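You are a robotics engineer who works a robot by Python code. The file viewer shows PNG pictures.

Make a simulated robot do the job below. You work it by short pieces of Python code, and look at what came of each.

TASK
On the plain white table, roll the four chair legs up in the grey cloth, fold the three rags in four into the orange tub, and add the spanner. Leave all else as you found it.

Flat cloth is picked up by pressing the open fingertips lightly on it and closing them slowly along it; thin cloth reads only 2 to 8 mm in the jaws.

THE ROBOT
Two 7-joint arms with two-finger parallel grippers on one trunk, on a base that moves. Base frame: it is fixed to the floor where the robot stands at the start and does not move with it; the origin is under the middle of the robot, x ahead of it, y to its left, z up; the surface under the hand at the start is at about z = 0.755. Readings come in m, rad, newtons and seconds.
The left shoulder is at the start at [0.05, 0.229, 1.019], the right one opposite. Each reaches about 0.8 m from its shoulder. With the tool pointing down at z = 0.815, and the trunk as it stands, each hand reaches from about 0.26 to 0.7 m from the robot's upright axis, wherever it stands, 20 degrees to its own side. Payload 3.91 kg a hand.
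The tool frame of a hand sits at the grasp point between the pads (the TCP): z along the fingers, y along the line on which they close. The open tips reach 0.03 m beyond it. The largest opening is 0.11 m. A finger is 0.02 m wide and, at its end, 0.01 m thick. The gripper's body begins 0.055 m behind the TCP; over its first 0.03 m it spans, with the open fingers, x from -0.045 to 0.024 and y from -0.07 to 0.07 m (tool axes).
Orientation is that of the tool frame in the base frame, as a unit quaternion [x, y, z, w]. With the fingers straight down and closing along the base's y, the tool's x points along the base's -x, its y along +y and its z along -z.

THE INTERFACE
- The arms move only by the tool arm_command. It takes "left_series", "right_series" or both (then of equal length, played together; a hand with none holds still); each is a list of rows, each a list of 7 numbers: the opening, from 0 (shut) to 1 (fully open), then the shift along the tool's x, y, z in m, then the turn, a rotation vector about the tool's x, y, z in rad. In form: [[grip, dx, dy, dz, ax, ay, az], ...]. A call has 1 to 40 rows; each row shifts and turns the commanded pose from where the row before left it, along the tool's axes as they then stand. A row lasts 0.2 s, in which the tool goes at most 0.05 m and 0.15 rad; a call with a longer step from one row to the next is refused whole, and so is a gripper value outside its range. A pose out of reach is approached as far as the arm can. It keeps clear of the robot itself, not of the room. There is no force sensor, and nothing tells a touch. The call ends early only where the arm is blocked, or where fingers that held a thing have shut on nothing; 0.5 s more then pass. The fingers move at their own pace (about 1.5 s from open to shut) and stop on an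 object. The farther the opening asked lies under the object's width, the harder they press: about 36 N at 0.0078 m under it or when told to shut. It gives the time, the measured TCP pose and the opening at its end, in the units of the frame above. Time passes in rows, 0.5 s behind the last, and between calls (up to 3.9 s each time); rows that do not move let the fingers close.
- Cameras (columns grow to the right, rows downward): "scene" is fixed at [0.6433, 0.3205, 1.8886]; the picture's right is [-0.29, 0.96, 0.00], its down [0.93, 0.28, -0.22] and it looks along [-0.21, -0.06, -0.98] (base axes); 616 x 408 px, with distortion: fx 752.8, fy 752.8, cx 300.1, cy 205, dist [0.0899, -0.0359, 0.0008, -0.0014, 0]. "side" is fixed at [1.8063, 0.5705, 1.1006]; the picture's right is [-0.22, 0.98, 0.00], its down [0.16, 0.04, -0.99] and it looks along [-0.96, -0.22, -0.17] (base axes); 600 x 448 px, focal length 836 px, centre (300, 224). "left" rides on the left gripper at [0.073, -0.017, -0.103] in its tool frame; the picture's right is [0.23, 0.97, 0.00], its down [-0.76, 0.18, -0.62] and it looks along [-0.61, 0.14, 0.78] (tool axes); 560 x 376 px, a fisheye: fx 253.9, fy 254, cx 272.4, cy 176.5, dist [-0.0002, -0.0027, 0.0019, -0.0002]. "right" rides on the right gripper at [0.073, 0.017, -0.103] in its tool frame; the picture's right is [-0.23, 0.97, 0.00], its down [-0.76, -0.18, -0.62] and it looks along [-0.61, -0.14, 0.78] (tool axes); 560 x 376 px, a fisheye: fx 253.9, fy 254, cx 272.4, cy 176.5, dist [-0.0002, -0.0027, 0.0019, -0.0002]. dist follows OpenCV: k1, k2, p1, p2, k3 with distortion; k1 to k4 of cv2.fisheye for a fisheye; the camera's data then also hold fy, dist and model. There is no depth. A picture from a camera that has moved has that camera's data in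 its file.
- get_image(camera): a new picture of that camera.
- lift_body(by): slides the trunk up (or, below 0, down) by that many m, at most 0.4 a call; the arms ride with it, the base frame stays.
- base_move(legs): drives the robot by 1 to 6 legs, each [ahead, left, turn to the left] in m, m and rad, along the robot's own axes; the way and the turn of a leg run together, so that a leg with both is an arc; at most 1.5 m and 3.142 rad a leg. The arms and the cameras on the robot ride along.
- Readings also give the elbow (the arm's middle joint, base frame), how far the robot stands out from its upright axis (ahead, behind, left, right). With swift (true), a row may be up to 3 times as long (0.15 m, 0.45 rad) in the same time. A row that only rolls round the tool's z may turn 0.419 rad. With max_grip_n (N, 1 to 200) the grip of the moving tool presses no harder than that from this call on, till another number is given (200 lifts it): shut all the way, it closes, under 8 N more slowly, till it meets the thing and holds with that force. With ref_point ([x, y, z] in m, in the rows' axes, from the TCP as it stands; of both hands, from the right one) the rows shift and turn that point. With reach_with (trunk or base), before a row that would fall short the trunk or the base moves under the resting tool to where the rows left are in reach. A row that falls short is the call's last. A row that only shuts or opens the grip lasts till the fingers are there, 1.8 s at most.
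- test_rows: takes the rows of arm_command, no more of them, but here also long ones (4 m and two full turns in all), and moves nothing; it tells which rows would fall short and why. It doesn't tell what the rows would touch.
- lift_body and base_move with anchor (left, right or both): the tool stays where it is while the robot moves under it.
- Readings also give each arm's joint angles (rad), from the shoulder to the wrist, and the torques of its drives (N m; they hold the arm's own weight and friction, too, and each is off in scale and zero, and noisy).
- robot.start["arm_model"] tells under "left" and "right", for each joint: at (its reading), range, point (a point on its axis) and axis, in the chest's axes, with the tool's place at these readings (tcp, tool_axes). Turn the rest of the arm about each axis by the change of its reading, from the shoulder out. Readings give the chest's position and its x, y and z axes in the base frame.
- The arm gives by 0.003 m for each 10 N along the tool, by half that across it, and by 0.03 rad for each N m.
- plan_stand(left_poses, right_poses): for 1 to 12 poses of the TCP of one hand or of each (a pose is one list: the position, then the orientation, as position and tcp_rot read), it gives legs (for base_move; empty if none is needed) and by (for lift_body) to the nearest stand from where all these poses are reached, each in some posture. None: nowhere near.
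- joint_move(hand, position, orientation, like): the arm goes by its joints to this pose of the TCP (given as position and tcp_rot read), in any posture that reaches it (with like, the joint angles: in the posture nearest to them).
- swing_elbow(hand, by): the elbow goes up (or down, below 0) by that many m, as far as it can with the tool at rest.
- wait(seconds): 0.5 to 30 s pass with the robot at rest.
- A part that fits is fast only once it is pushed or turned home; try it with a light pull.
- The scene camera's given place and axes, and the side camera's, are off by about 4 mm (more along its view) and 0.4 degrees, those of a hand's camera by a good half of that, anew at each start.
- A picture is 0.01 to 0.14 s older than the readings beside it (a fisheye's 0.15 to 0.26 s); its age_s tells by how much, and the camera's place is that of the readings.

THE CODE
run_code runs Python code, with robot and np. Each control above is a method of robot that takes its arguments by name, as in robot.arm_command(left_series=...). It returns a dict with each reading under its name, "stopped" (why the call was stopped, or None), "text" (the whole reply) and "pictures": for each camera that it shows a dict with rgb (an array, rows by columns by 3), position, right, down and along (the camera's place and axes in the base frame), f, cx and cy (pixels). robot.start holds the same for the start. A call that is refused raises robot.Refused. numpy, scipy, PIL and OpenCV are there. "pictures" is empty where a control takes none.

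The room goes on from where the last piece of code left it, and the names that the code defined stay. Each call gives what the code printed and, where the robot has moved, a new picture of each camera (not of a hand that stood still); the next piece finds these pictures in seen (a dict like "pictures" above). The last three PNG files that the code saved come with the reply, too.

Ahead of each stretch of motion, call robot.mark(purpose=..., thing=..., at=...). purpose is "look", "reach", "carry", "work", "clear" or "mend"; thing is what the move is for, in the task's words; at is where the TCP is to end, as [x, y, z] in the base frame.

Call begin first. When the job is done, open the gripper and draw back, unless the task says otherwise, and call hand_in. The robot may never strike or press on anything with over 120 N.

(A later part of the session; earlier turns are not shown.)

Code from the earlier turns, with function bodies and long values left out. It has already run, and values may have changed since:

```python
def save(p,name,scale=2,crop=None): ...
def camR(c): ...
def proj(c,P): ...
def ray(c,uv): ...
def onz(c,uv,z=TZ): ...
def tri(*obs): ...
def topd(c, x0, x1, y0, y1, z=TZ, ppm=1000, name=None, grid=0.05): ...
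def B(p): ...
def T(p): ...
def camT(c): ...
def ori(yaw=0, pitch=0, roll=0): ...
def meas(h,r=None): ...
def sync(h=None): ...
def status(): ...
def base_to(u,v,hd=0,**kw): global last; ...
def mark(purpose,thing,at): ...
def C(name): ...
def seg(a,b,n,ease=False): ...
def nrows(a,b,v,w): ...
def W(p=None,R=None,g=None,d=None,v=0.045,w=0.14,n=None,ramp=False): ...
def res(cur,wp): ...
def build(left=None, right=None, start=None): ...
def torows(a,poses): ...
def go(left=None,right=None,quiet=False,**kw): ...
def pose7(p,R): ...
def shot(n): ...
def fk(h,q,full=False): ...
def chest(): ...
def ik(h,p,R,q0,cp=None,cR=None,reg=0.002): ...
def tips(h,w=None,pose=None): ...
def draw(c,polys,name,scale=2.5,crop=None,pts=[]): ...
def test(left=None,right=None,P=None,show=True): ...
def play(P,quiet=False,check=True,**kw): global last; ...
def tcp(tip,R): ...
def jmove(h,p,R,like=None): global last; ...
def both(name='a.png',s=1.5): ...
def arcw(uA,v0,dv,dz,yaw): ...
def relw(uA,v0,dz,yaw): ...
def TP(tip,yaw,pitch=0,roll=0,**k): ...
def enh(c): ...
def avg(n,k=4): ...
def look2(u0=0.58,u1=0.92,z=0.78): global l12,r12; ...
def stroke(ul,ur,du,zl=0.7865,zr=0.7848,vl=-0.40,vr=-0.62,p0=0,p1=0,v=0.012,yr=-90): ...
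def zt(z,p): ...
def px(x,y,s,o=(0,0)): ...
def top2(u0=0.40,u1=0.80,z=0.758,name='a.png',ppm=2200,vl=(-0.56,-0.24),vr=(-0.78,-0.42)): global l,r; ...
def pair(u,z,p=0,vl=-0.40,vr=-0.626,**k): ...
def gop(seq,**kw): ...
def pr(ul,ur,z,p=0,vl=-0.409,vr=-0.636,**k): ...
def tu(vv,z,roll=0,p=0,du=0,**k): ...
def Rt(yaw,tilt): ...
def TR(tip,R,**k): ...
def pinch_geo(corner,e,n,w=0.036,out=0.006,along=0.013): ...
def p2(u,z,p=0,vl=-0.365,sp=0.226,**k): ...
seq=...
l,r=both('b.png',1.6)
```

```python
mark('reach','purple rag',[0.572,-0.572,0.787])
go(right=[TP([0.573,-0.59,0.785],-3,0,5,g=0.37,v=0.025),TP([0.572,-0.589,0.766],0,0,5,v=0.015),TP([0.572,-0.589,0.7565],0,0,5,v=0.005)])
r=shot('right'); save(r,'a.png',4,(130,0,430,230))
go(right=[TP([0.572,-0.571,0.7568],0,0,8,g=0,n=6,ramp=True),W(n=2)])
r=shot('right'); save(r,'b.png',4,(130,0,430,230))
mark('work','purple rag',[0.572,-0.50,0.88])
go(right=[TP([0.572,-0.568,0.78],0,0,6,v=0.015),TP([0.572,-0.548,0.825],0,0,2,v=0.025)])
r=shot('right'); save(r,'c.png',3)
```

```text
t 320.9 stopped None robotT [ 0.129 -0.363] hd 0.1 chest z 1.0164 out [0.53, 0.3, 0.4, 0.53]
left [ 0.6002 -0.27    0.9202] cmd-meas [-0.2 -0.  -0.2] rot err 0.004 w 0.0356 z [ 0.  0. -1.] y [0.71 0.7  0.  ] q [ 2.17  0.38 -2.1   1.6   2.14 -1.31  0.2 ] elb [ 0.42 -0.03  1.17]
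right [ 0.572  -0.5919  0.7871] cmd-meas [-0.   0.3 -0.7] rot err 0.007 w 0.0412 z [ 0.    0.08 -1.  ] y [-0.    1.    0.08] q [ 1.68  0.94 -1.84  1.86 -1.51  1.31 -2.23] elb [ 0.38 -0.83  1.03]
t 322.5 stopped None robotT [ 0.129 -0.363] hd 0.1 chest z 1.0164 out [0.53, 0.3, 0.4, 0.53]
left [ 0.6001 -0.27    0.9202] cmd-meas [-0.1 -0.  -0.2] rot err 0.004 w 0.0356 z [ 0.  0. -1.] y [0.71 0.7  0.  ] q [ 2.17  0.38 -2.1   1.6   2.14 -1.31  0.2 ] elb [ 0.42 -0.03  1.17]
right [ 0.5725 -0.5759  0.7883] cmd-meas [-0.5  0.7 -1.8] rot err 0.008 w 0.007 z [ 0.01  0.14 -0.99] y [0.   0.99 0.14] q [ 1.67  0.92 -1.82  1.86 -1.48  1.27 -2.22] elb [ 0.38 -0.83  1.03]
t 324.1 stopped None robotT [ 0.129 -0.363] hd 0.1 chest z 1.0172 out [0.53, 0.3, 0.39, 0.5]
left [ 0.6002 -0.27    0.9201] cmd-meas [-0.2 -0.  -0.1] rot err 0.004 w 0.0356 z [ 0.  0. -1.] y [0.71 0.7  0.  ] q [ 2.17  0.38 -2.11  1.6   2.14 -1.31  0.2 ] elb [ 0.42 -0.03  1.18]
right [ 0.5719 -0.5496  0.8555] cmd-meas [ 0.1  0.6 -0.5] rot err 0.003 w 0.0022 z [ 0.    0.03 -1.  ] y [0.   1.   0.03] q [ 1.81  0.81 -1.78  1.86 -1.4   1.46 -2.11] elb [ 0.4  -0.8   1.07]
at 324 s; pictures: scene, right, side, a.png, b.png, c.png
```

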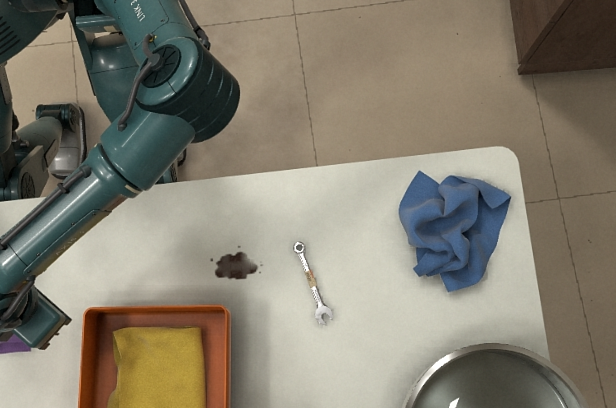

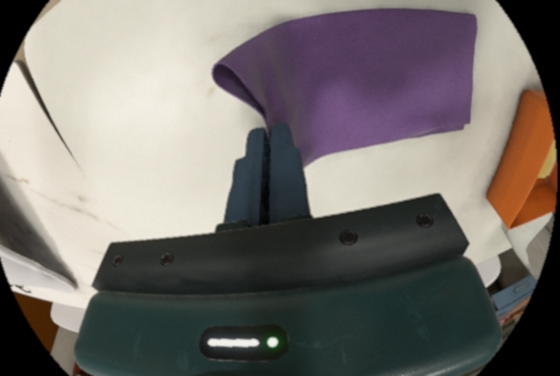

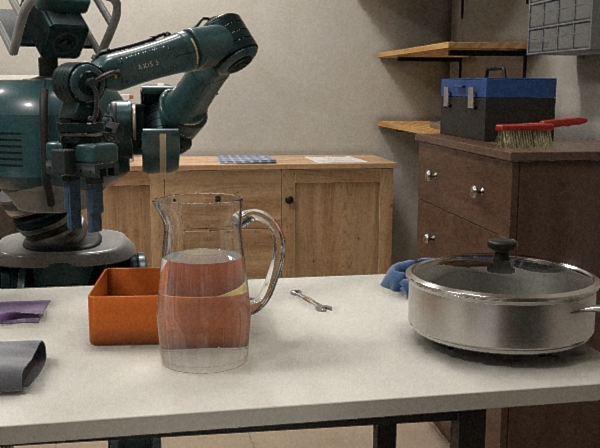

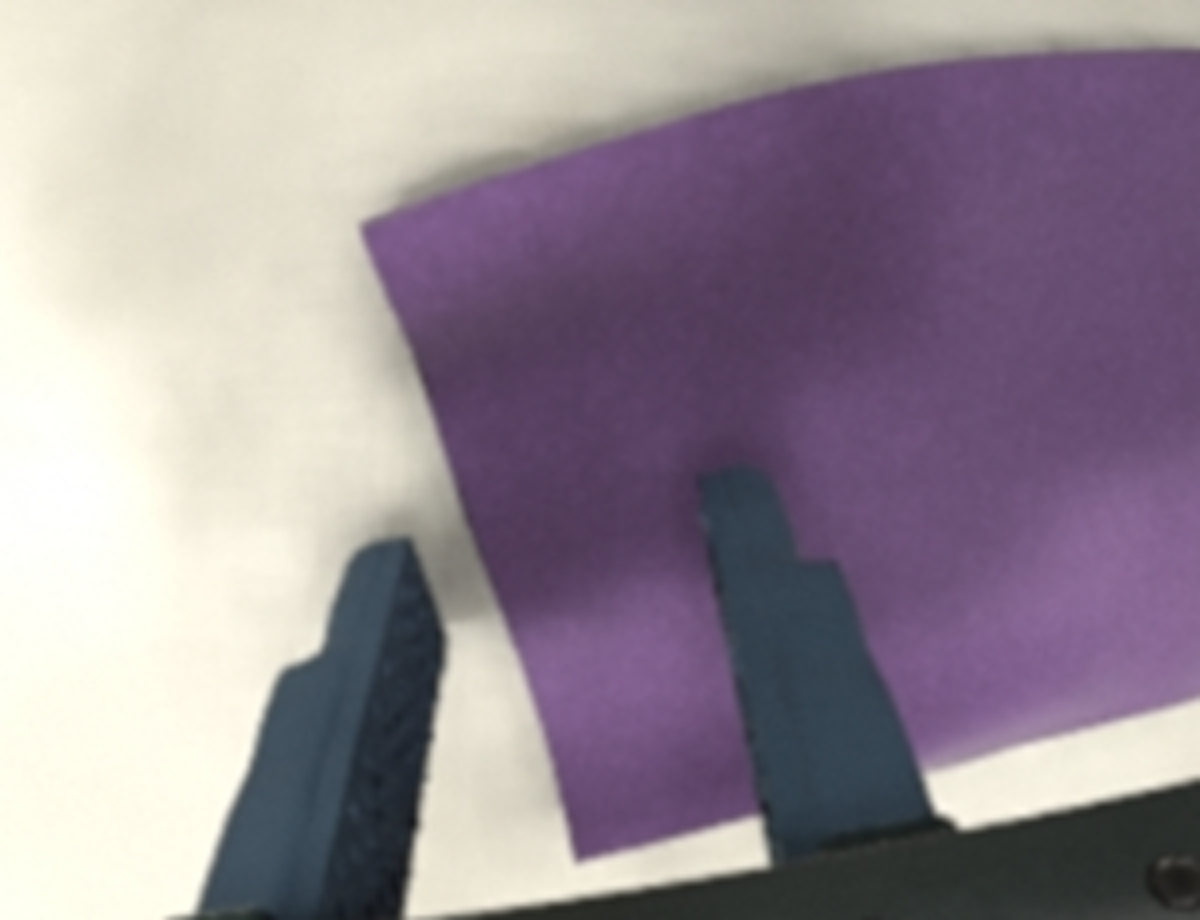

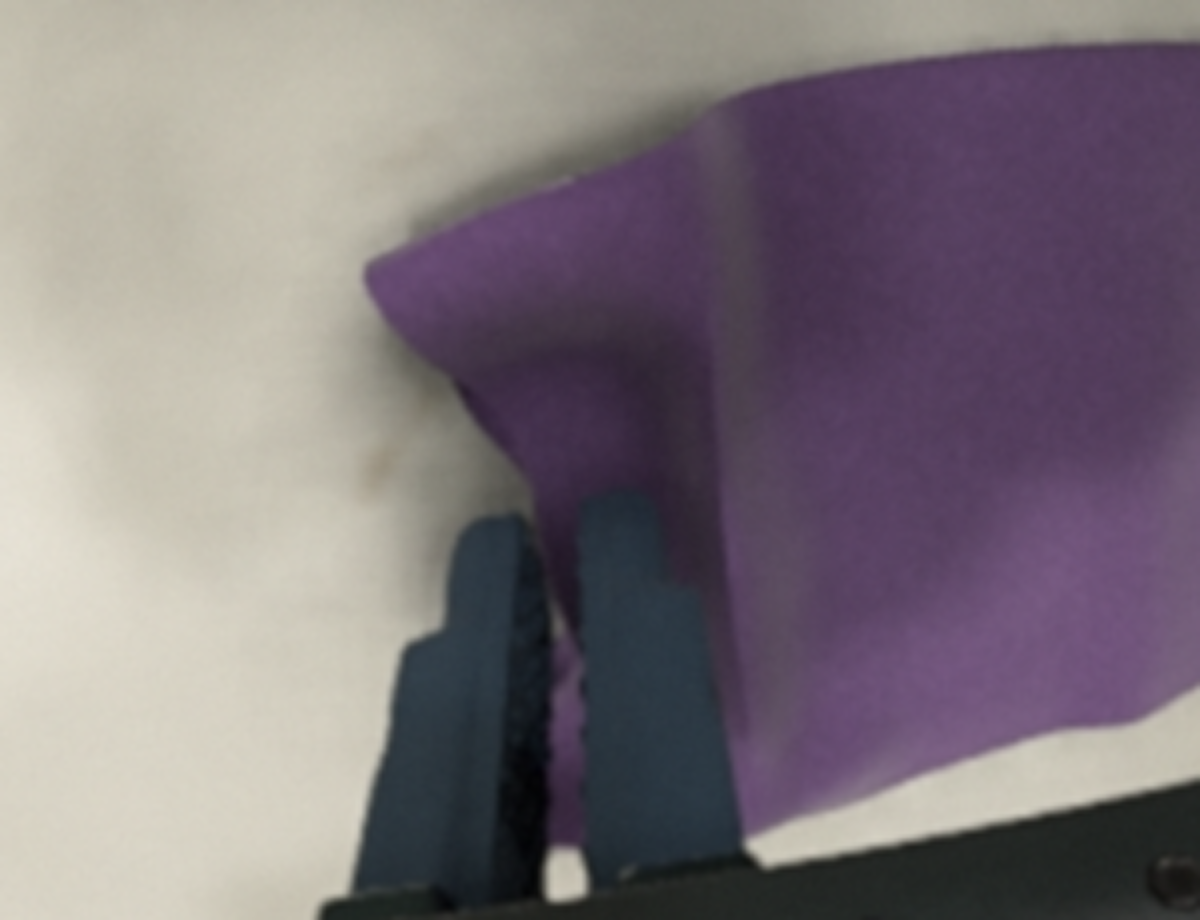

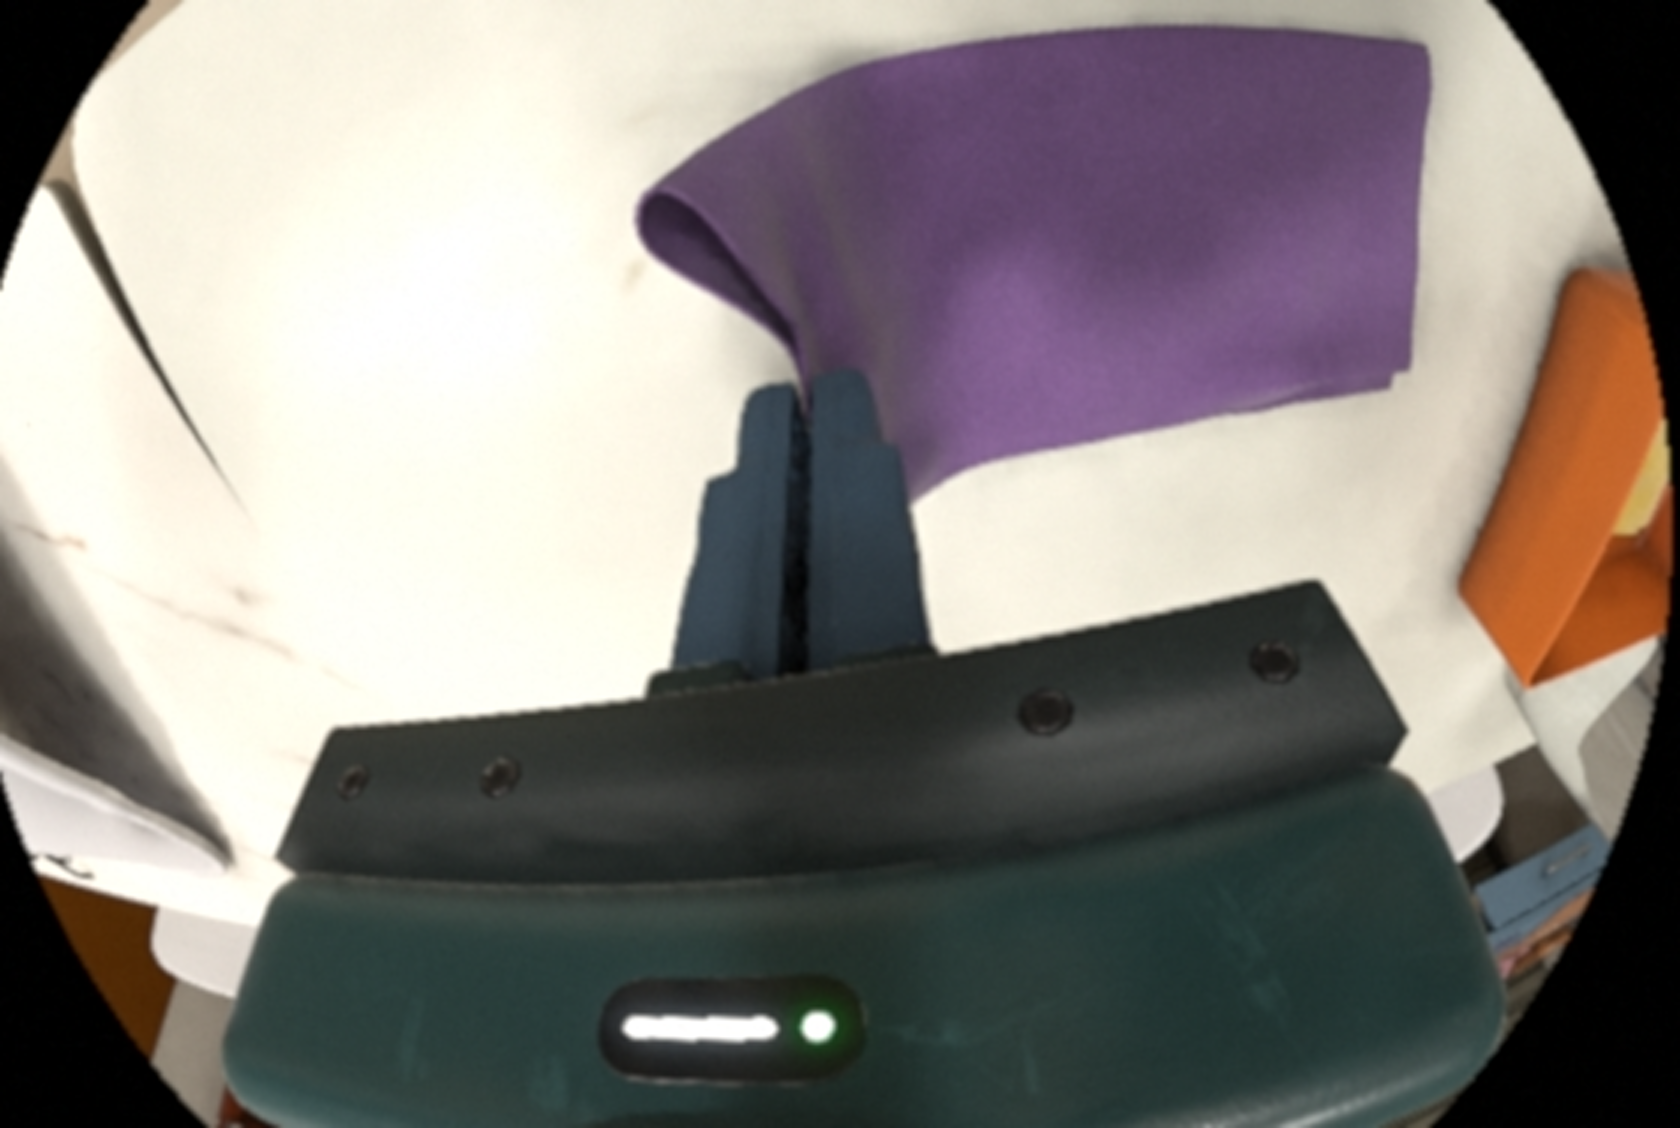

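```python
print(status())
import inspect
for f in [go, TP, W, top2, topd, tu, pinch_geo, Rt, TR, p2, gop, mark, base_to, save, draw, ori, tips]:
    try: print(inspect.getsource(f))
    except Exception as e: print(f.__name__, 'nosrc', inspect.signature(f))
both('cur',1.5)
```

```text
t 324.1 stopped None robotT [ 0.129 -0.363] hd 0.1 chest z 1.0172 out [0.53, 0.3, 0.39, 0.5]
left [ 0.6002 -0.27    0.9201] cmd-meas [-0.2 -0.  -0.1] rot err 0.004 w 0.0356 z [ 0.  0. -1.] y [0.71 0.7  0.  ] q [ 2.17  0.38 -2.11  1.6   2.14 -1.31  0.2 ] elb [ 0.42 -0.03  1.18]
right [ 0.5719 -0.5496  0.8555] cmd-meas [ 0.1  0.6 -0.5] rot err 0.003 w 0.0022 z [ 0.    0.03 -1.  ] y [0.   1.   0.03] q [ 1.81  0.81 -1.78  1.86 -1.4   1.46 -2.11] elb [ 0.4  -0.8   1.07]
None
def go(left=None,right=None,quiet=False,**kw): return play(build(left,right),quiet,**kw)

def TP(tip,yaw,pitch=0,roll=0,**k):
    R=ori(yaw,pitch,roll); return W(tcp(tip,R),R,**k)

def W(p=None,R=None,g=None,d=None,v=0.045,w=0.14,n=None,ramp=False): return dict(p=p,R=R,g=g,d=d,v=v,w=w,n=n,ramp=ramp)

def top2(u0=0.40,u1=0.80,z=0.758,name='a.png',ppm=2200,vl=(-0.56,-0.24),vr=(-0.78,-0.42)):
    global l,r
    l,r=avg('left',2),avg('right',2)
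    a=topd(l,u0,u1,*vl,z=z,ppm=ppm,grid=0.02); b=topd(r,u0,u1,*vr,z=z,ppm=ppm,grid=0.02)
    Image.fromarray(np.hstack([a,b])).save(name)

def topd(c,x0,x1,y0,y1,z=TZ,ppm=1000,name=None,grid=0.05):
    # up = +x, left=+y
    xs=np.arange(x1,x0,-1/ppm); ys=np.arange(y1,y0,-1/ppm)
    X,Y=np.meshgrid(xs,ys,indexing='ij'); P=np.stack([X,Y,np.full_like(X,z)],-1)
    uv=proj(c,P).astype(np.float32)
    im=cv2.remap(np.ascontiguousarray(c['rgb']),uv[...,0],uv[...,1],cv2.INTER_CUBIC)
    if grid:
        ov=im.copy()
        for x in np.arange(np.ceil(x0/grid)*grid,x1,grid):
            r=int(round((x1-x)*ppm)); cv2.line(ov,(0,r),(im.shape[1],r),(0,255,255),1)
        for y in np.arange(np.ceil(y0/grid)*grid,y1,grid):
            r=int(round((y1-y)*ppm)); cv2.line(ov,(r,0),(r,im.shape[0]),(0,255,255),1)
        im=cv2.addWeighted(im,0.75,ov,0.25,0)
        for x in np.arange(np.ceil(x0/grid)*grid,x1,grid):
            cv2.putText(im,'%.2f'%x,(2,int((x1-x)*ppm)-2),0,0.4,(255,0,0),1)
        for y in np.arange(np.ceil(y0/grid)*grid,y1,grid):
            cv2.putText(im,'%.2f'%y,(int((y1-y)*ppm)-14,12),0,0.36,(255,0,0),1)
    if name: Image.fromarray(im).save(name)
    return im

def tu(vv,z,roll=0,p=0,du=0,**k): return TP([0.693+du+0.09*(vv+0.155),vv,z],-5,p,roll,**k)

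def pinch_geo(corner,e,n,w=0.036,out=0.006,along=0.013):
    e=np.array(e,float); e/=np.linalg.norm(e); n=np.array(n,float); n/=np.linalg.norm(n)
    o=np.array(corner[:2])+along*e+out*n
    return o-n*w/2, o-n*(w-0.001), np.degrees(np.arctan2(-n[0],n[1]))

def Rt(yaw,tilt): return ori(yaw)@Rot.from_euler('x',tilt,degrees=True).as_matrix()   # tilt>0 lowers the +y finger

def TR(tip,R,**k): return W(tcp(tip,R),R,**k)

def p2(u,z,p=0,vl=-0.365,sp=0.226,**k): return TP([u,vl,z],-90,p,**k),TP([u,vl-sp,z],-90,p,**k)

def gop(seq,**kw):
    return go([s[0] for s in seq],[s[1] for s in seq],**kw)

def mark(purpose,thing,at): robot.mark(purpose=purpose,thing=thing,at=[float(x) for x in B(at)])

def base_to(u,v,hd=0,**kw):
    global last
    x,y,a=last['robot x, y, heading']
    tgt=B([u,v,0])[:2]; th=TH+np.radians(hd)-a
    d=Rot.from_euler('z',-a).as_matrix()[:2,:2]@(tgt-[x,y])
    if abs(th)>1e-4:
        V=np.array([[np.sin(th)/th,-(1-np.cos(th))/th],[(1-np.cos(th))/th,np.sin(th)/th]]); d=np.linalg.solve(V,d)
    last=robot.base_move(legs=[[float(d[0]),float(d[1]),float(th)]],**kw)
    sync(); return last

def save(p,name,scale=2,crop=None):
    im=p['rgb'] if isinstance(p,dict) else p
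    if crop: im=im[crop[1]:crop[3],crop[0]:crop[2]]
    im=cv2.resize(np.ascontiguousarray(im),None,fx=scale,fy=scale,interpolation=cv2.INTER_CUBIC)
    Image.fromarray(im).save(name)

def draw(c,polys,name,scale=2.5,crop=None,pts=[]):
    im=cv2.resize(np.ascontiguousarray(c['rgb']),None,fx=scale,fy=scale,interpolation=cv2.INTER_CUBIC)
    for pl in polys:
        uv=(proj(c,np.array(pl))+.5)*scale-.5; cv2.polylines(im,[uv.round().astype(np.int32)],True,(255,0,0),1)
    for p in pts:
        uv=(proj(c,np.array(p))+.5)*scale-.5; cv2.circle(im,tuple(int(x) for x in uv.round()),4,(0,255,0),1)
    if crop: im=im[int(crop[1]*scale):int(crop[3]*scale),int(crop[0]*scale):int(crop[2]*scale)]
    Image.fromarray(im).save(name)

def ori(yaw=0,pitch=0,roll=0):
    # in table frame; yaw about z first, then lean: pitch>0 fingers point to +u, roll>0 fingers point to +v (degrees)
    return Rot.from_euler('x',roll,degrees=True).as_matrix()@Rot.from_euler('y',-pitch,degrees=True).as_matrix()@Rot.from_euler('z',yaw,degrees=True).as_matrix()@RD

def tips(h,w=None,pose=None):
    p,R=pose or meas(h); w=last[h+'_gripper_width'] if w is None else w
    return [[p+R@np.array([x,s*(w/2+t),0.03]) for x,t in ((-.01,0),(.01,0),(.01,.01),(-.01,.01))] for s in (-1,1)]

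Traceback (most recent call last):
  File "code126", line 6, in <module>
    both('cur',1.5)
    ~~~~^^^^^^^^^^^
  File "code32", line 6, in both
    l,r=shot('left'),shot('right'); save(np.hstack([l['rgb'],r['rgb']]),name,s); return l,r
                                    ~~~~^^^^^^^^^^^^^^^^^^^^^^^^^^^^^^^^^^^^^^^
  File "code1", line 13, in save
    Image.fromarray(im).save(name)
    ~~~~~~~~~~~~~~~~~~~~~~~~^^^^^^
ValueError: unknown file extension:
at 324 s; pictures: none, as the robot has not moved
```

```python
both('a.png',1.6)
s=avg('scene',3); save(s,'b.png',2)
l=avg('left',3)
topd(l,0.45,0.70,-0.62,-0.26,z=0.762,ppm=2400,grid=0.02,name='c.png')
```

```text
at 324 s; pictures: a.png, b.png, c.png
```

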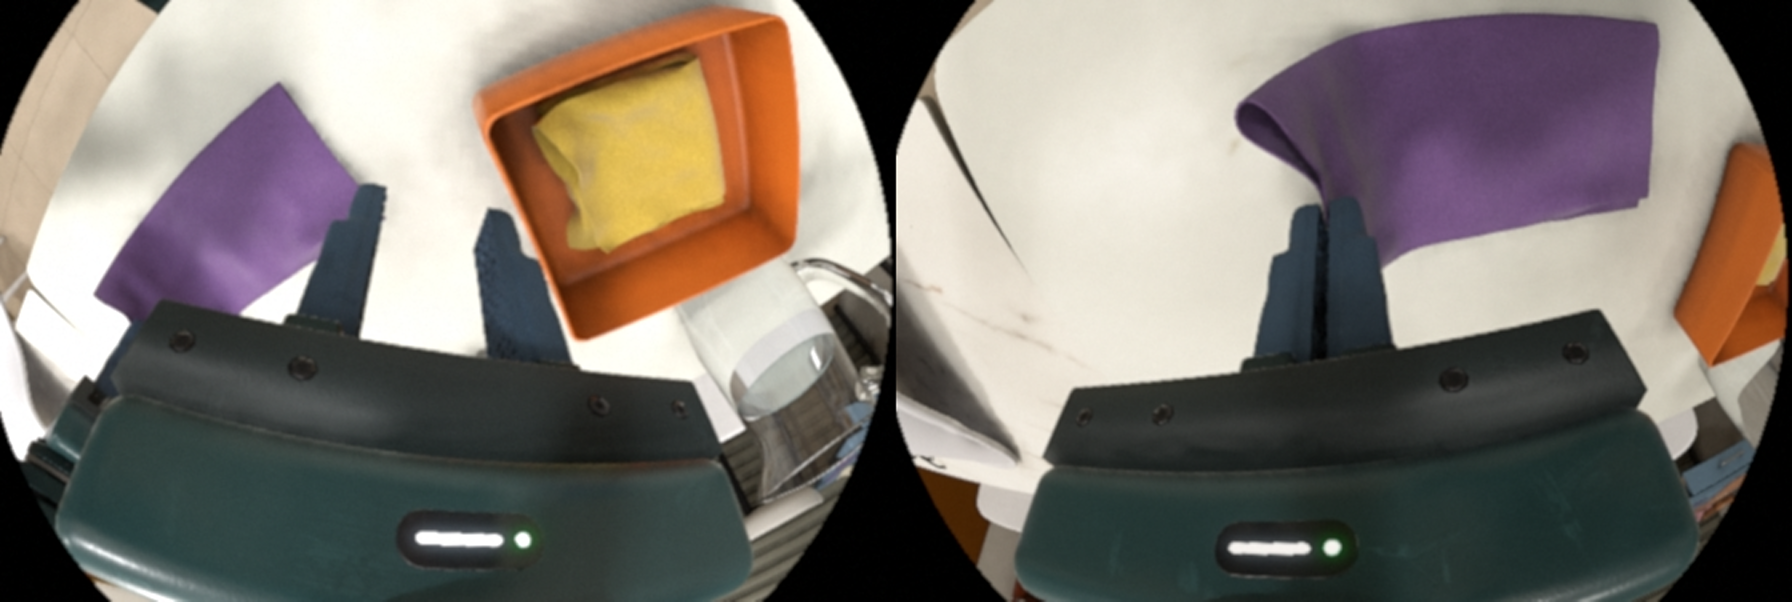

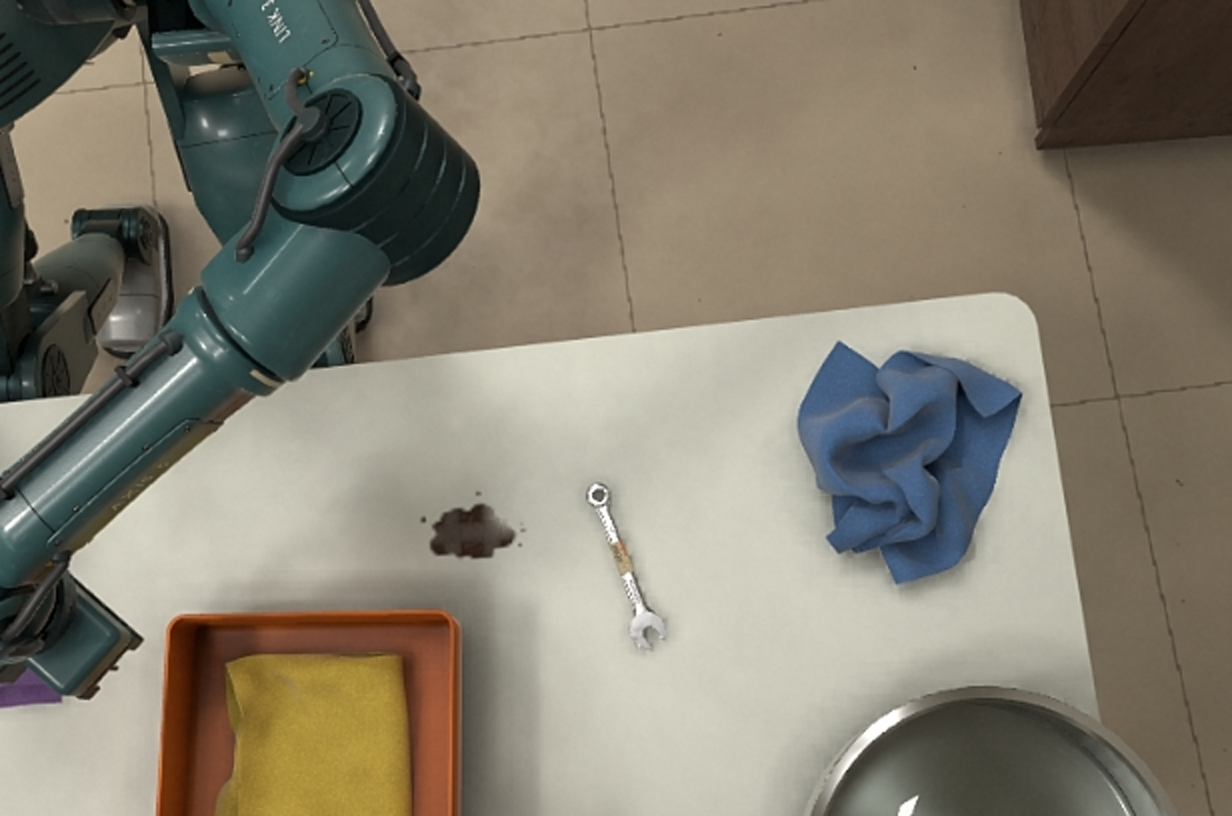

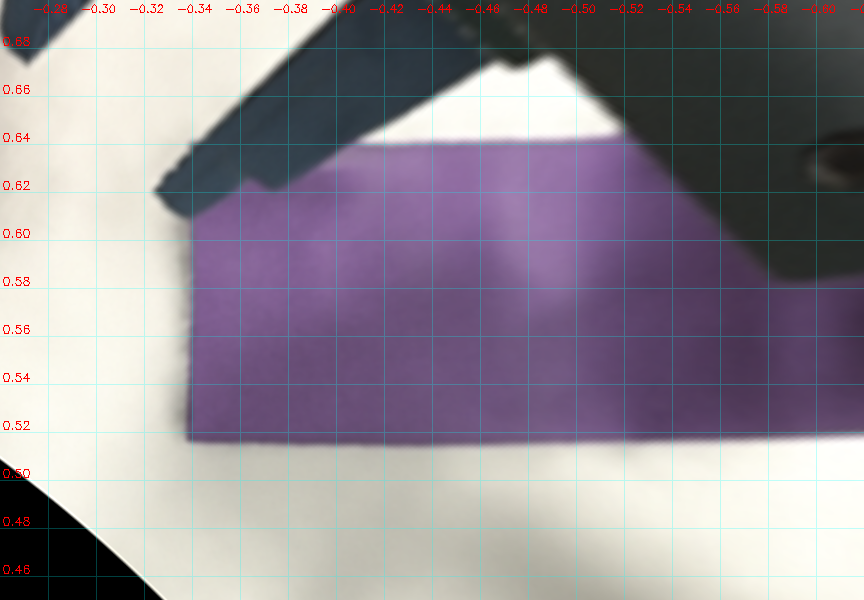

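```python
mark('work','purple rag',[0.575,-0.355,0.81])
Lw=[TP([0.59,-0.23,0.91],-35,g=0.056/0.11),TP([0.58,-0.17,0.92],-20),TP([0.575,-0.12,0.92],-8),TP([0.575,-0.105,0.92],0),TP([0.575,-0.105,0.92],0)]
Rw=[TP([0.573,-0.52,0.853],0,0,-3,v=0.03),TP([0.574,-0.47,0.866],0,0,-9,v=0.03),TP([0.575,-0.42,0.852],0,0,-15,v=0.03),TP([0.575,-0.378,0.818],0,0,-19,v=0.03),TP([0.575,-0.353,0.786],0,0,-20,v=0.022)]
go(Lw,Rw)
both('a.png',1.6)
top2(0.45,0.70,z=0.764,name='b.png',vl=(-0.52,-0.26),vr=(-0.52,-0.26),ppm=2800)
```

```text
t 326.6 stopped None robotT [ 0.129 -0.363] hd 0.1 chest z 1.0161 out [0.5, 0.3, 0.52, 0.3]
left [ 0.5758 -0.1051  0.9499] cmd-meas [-0.8  0.1  0.1] rot err 0.005 w 0.0556 z [-0. -0. -1.] y [ 0.  1. -0.] q [ 2.3   0.85 -2.14  1.76  2.02 -1.5   0.75] elb [0.35 0.09 1.15]
right [ 0.5749 -0.3432  0.8146] cmd-meas [ 0.1  0.4 -0.4] rot err 0.005 w 0.0022 z [-0.   -0.34 -0.94] y [ 0.    0.94 -0.34] q [ 1.74 -0.05 -1.87  1.32 -1.41  1.66 -1.82] elb [ 0.48 -0.56  1.06]
at 327 s; pictures: scene, right, left, side, a.png, b.png
```

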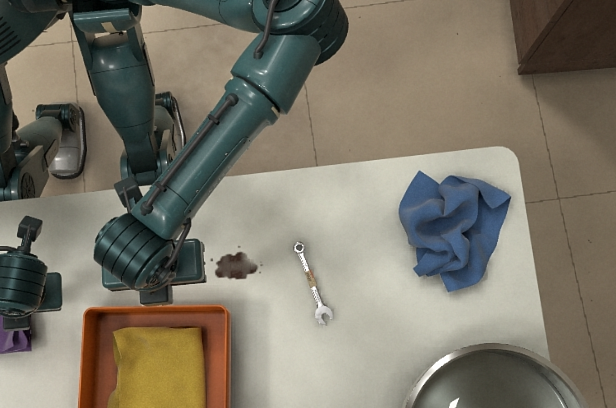

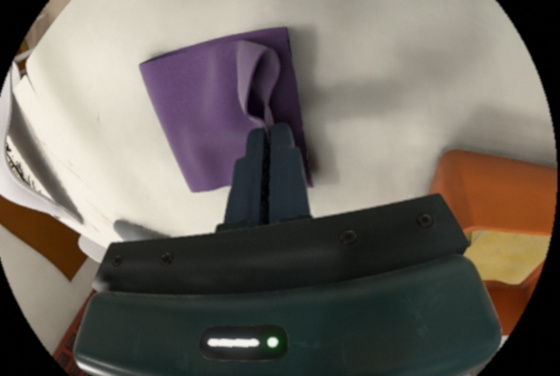

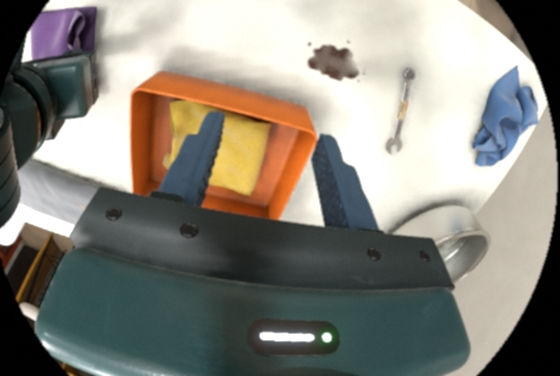

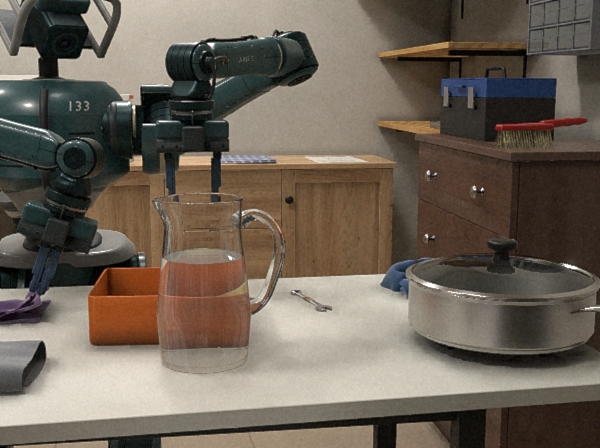

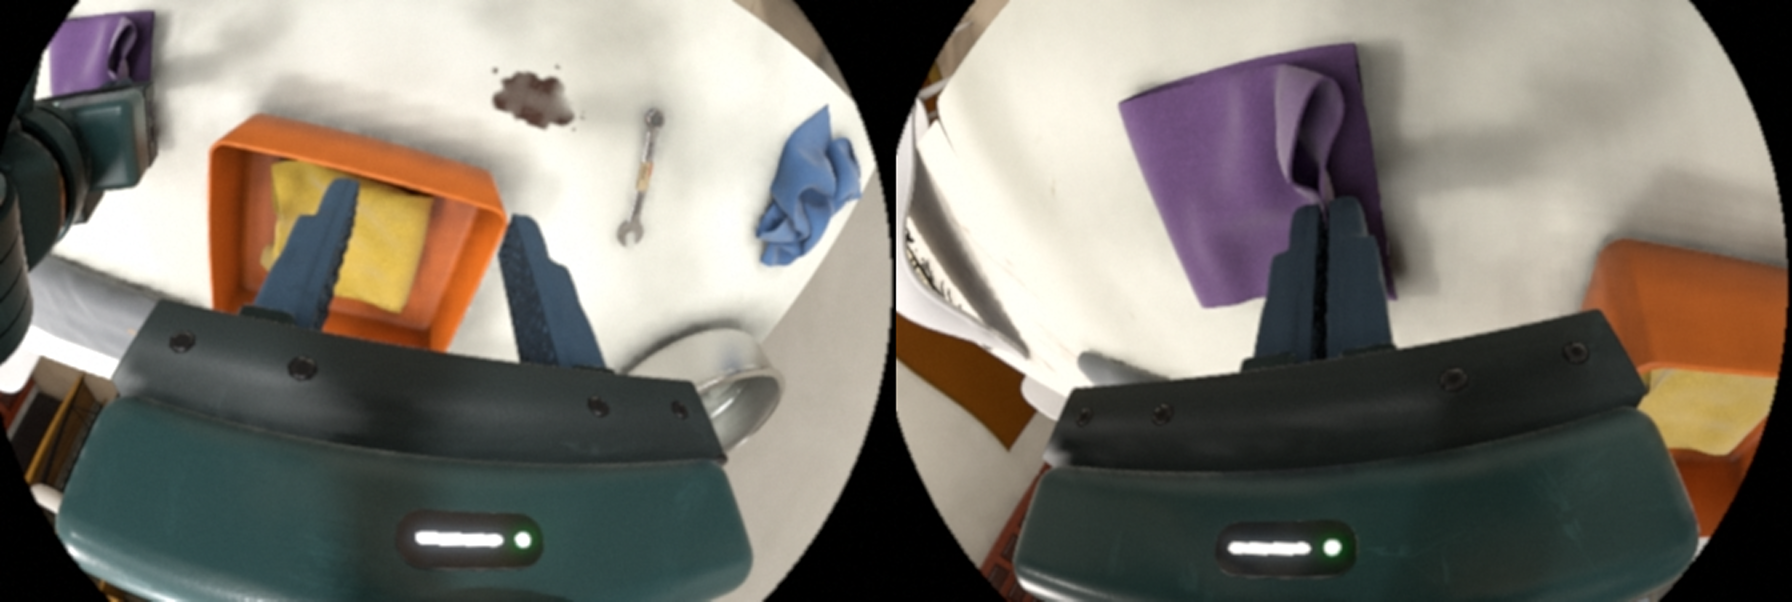

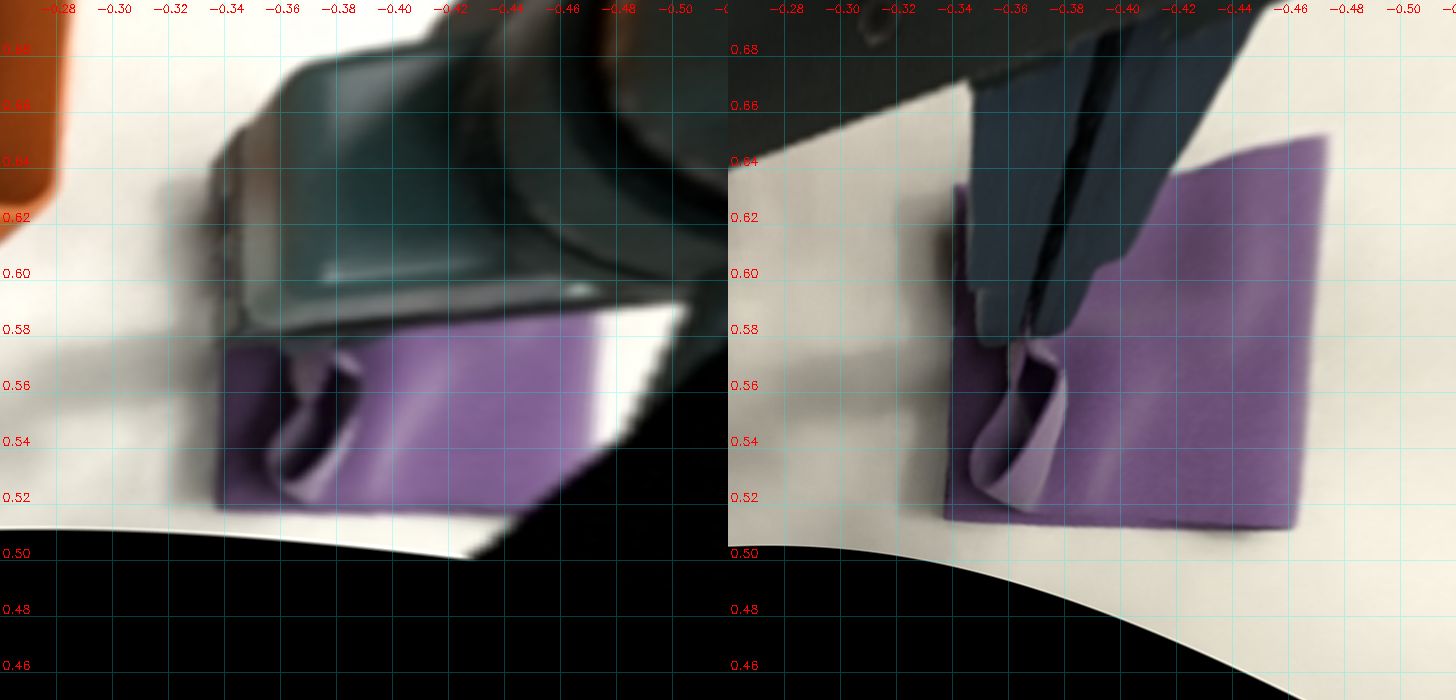

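```python
sd=avg('side',3); save(sd,'a.png',8,crop=(0,260,110,350))
r=avg('right',3); save(r,'b.png',4,crop=(120,0,360,230))
s=avg('scene',3); save(s,'c.png',8,crop=(0,290,100,380))
```

```text
at 327 s; pictures: a.png, b.png, c.png
```

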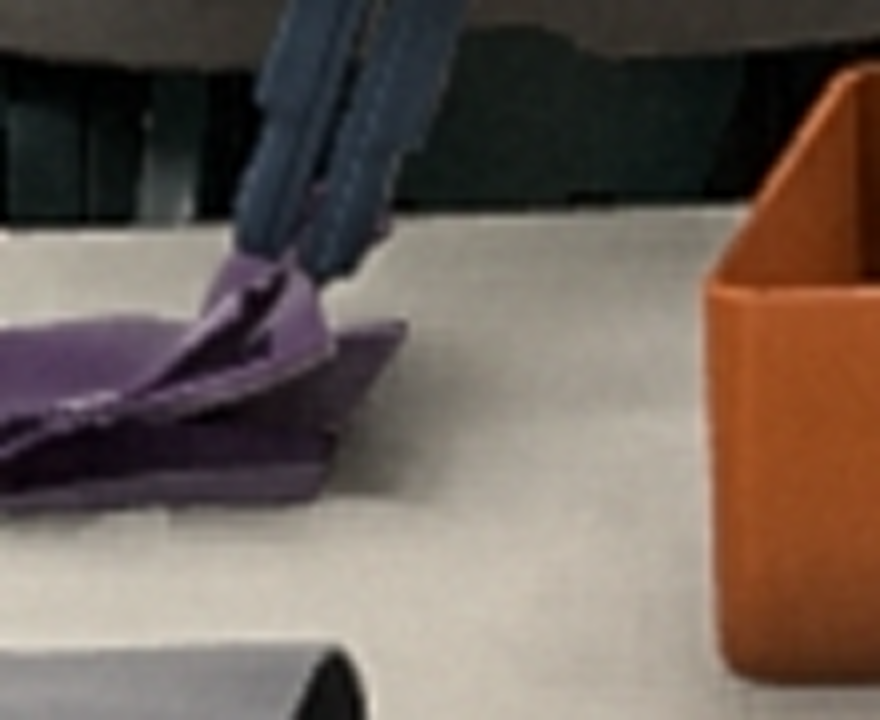

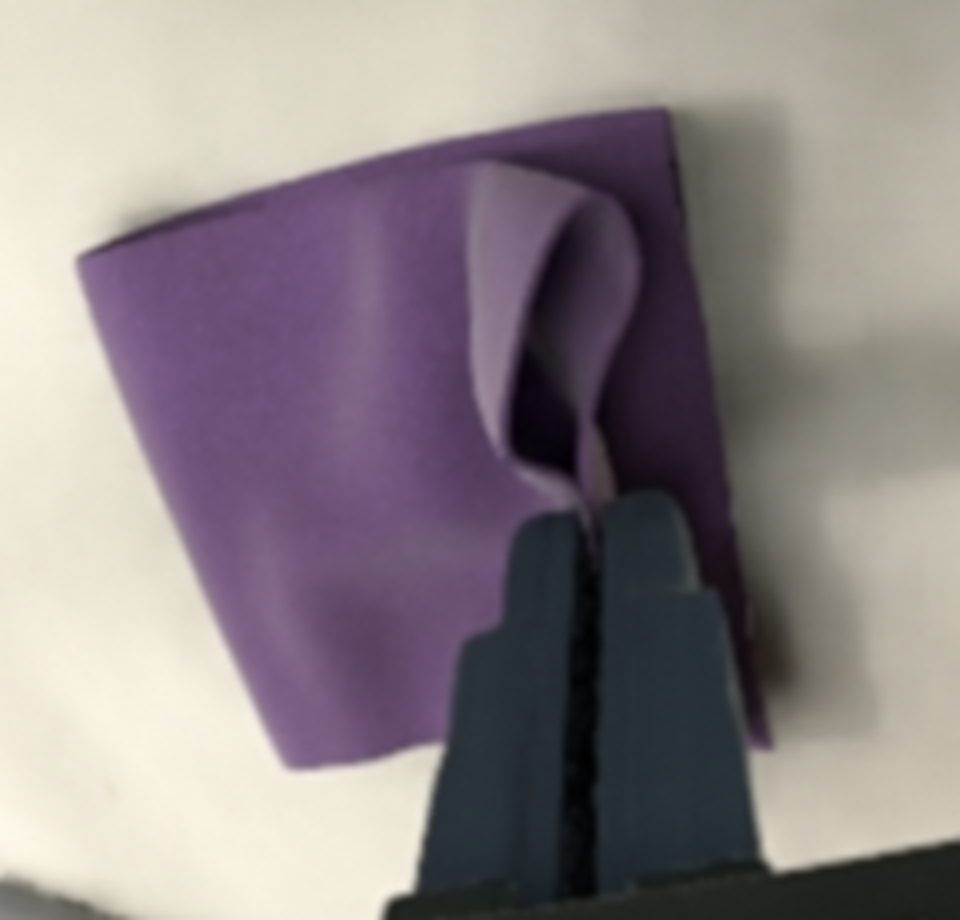

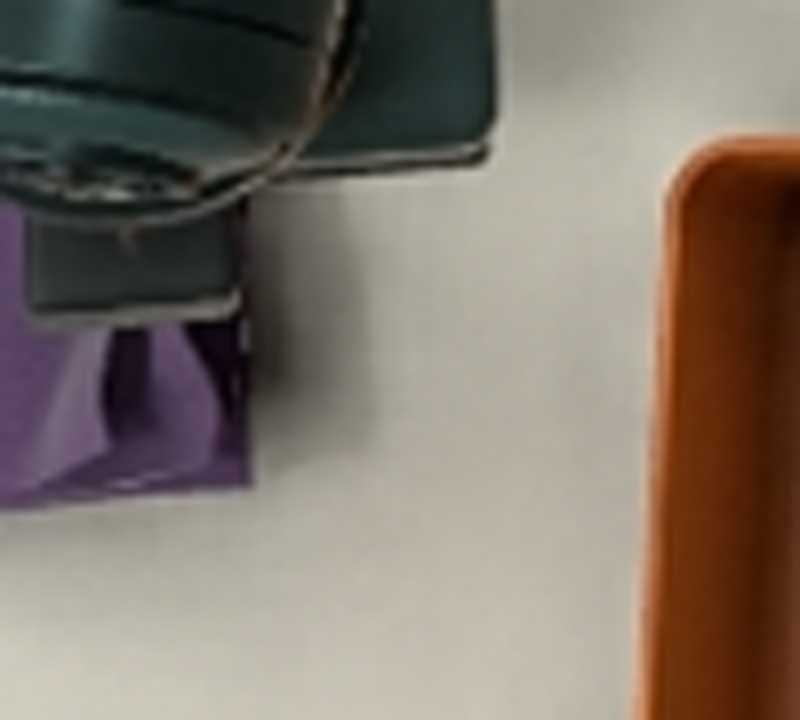

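```python
mark('clear','purple rag',[0.572,-0.31,0.85])
go(None,[TP([0.575,-0.348,0.775],0,0,-20,v=0.02),TP([0.574,-0.333,0.772],0,0,-15,g=0.03/0.11,n=3,ramp=True),TP([0.573,-0.308,0.770],0,0,-6,v=0.015),TP([0.570,-0.305,0.79],0,0,-2),TP([0.565,-0.32,0.83],0,0,0)])
r=avg('right',3); save(r,'a.png',2.5)
sd=avg('side',3); save(sd,'b.png',8,crop=(0,260,110,350))
topd(r,0.47,0.68,-0.52,-0.28,z=0.766,ppm=3000,grid=0.02,name='c.png')
```

```text
t 328.7 stopped None robotT [ 0.129 -0.363] hd 0.1 chest z 1.0163 out [0.5, 0.3, 0.52, 0.3]
left [ 0.576  -0.105   0.9496] cmd-meas [-1.  -0.   0.4] rot err 0.005 w 0.0556 z [-0. -0. -1.] y [ 0.  1. -0.] q [ 2.3   0.85 -2.14  1.76  2.02 -1.5   0.75] elb [0.35 0.09 1.15]
right [ 0.565  -0.3196  0.8609] cmd-meas [-0.  -0.4 -0.9] rot err 0.005 w 0.0304 z [ 0. -0. -1.] y [ 0.  1. -0.] q [ 1.78  0.12 -1.71  1.5  -1.36  1.47 -1.78] elb [ 0.48 -0.61  1.08]
at 329 s; pictures: scene, right, side, a.png, b.png, c.png
```

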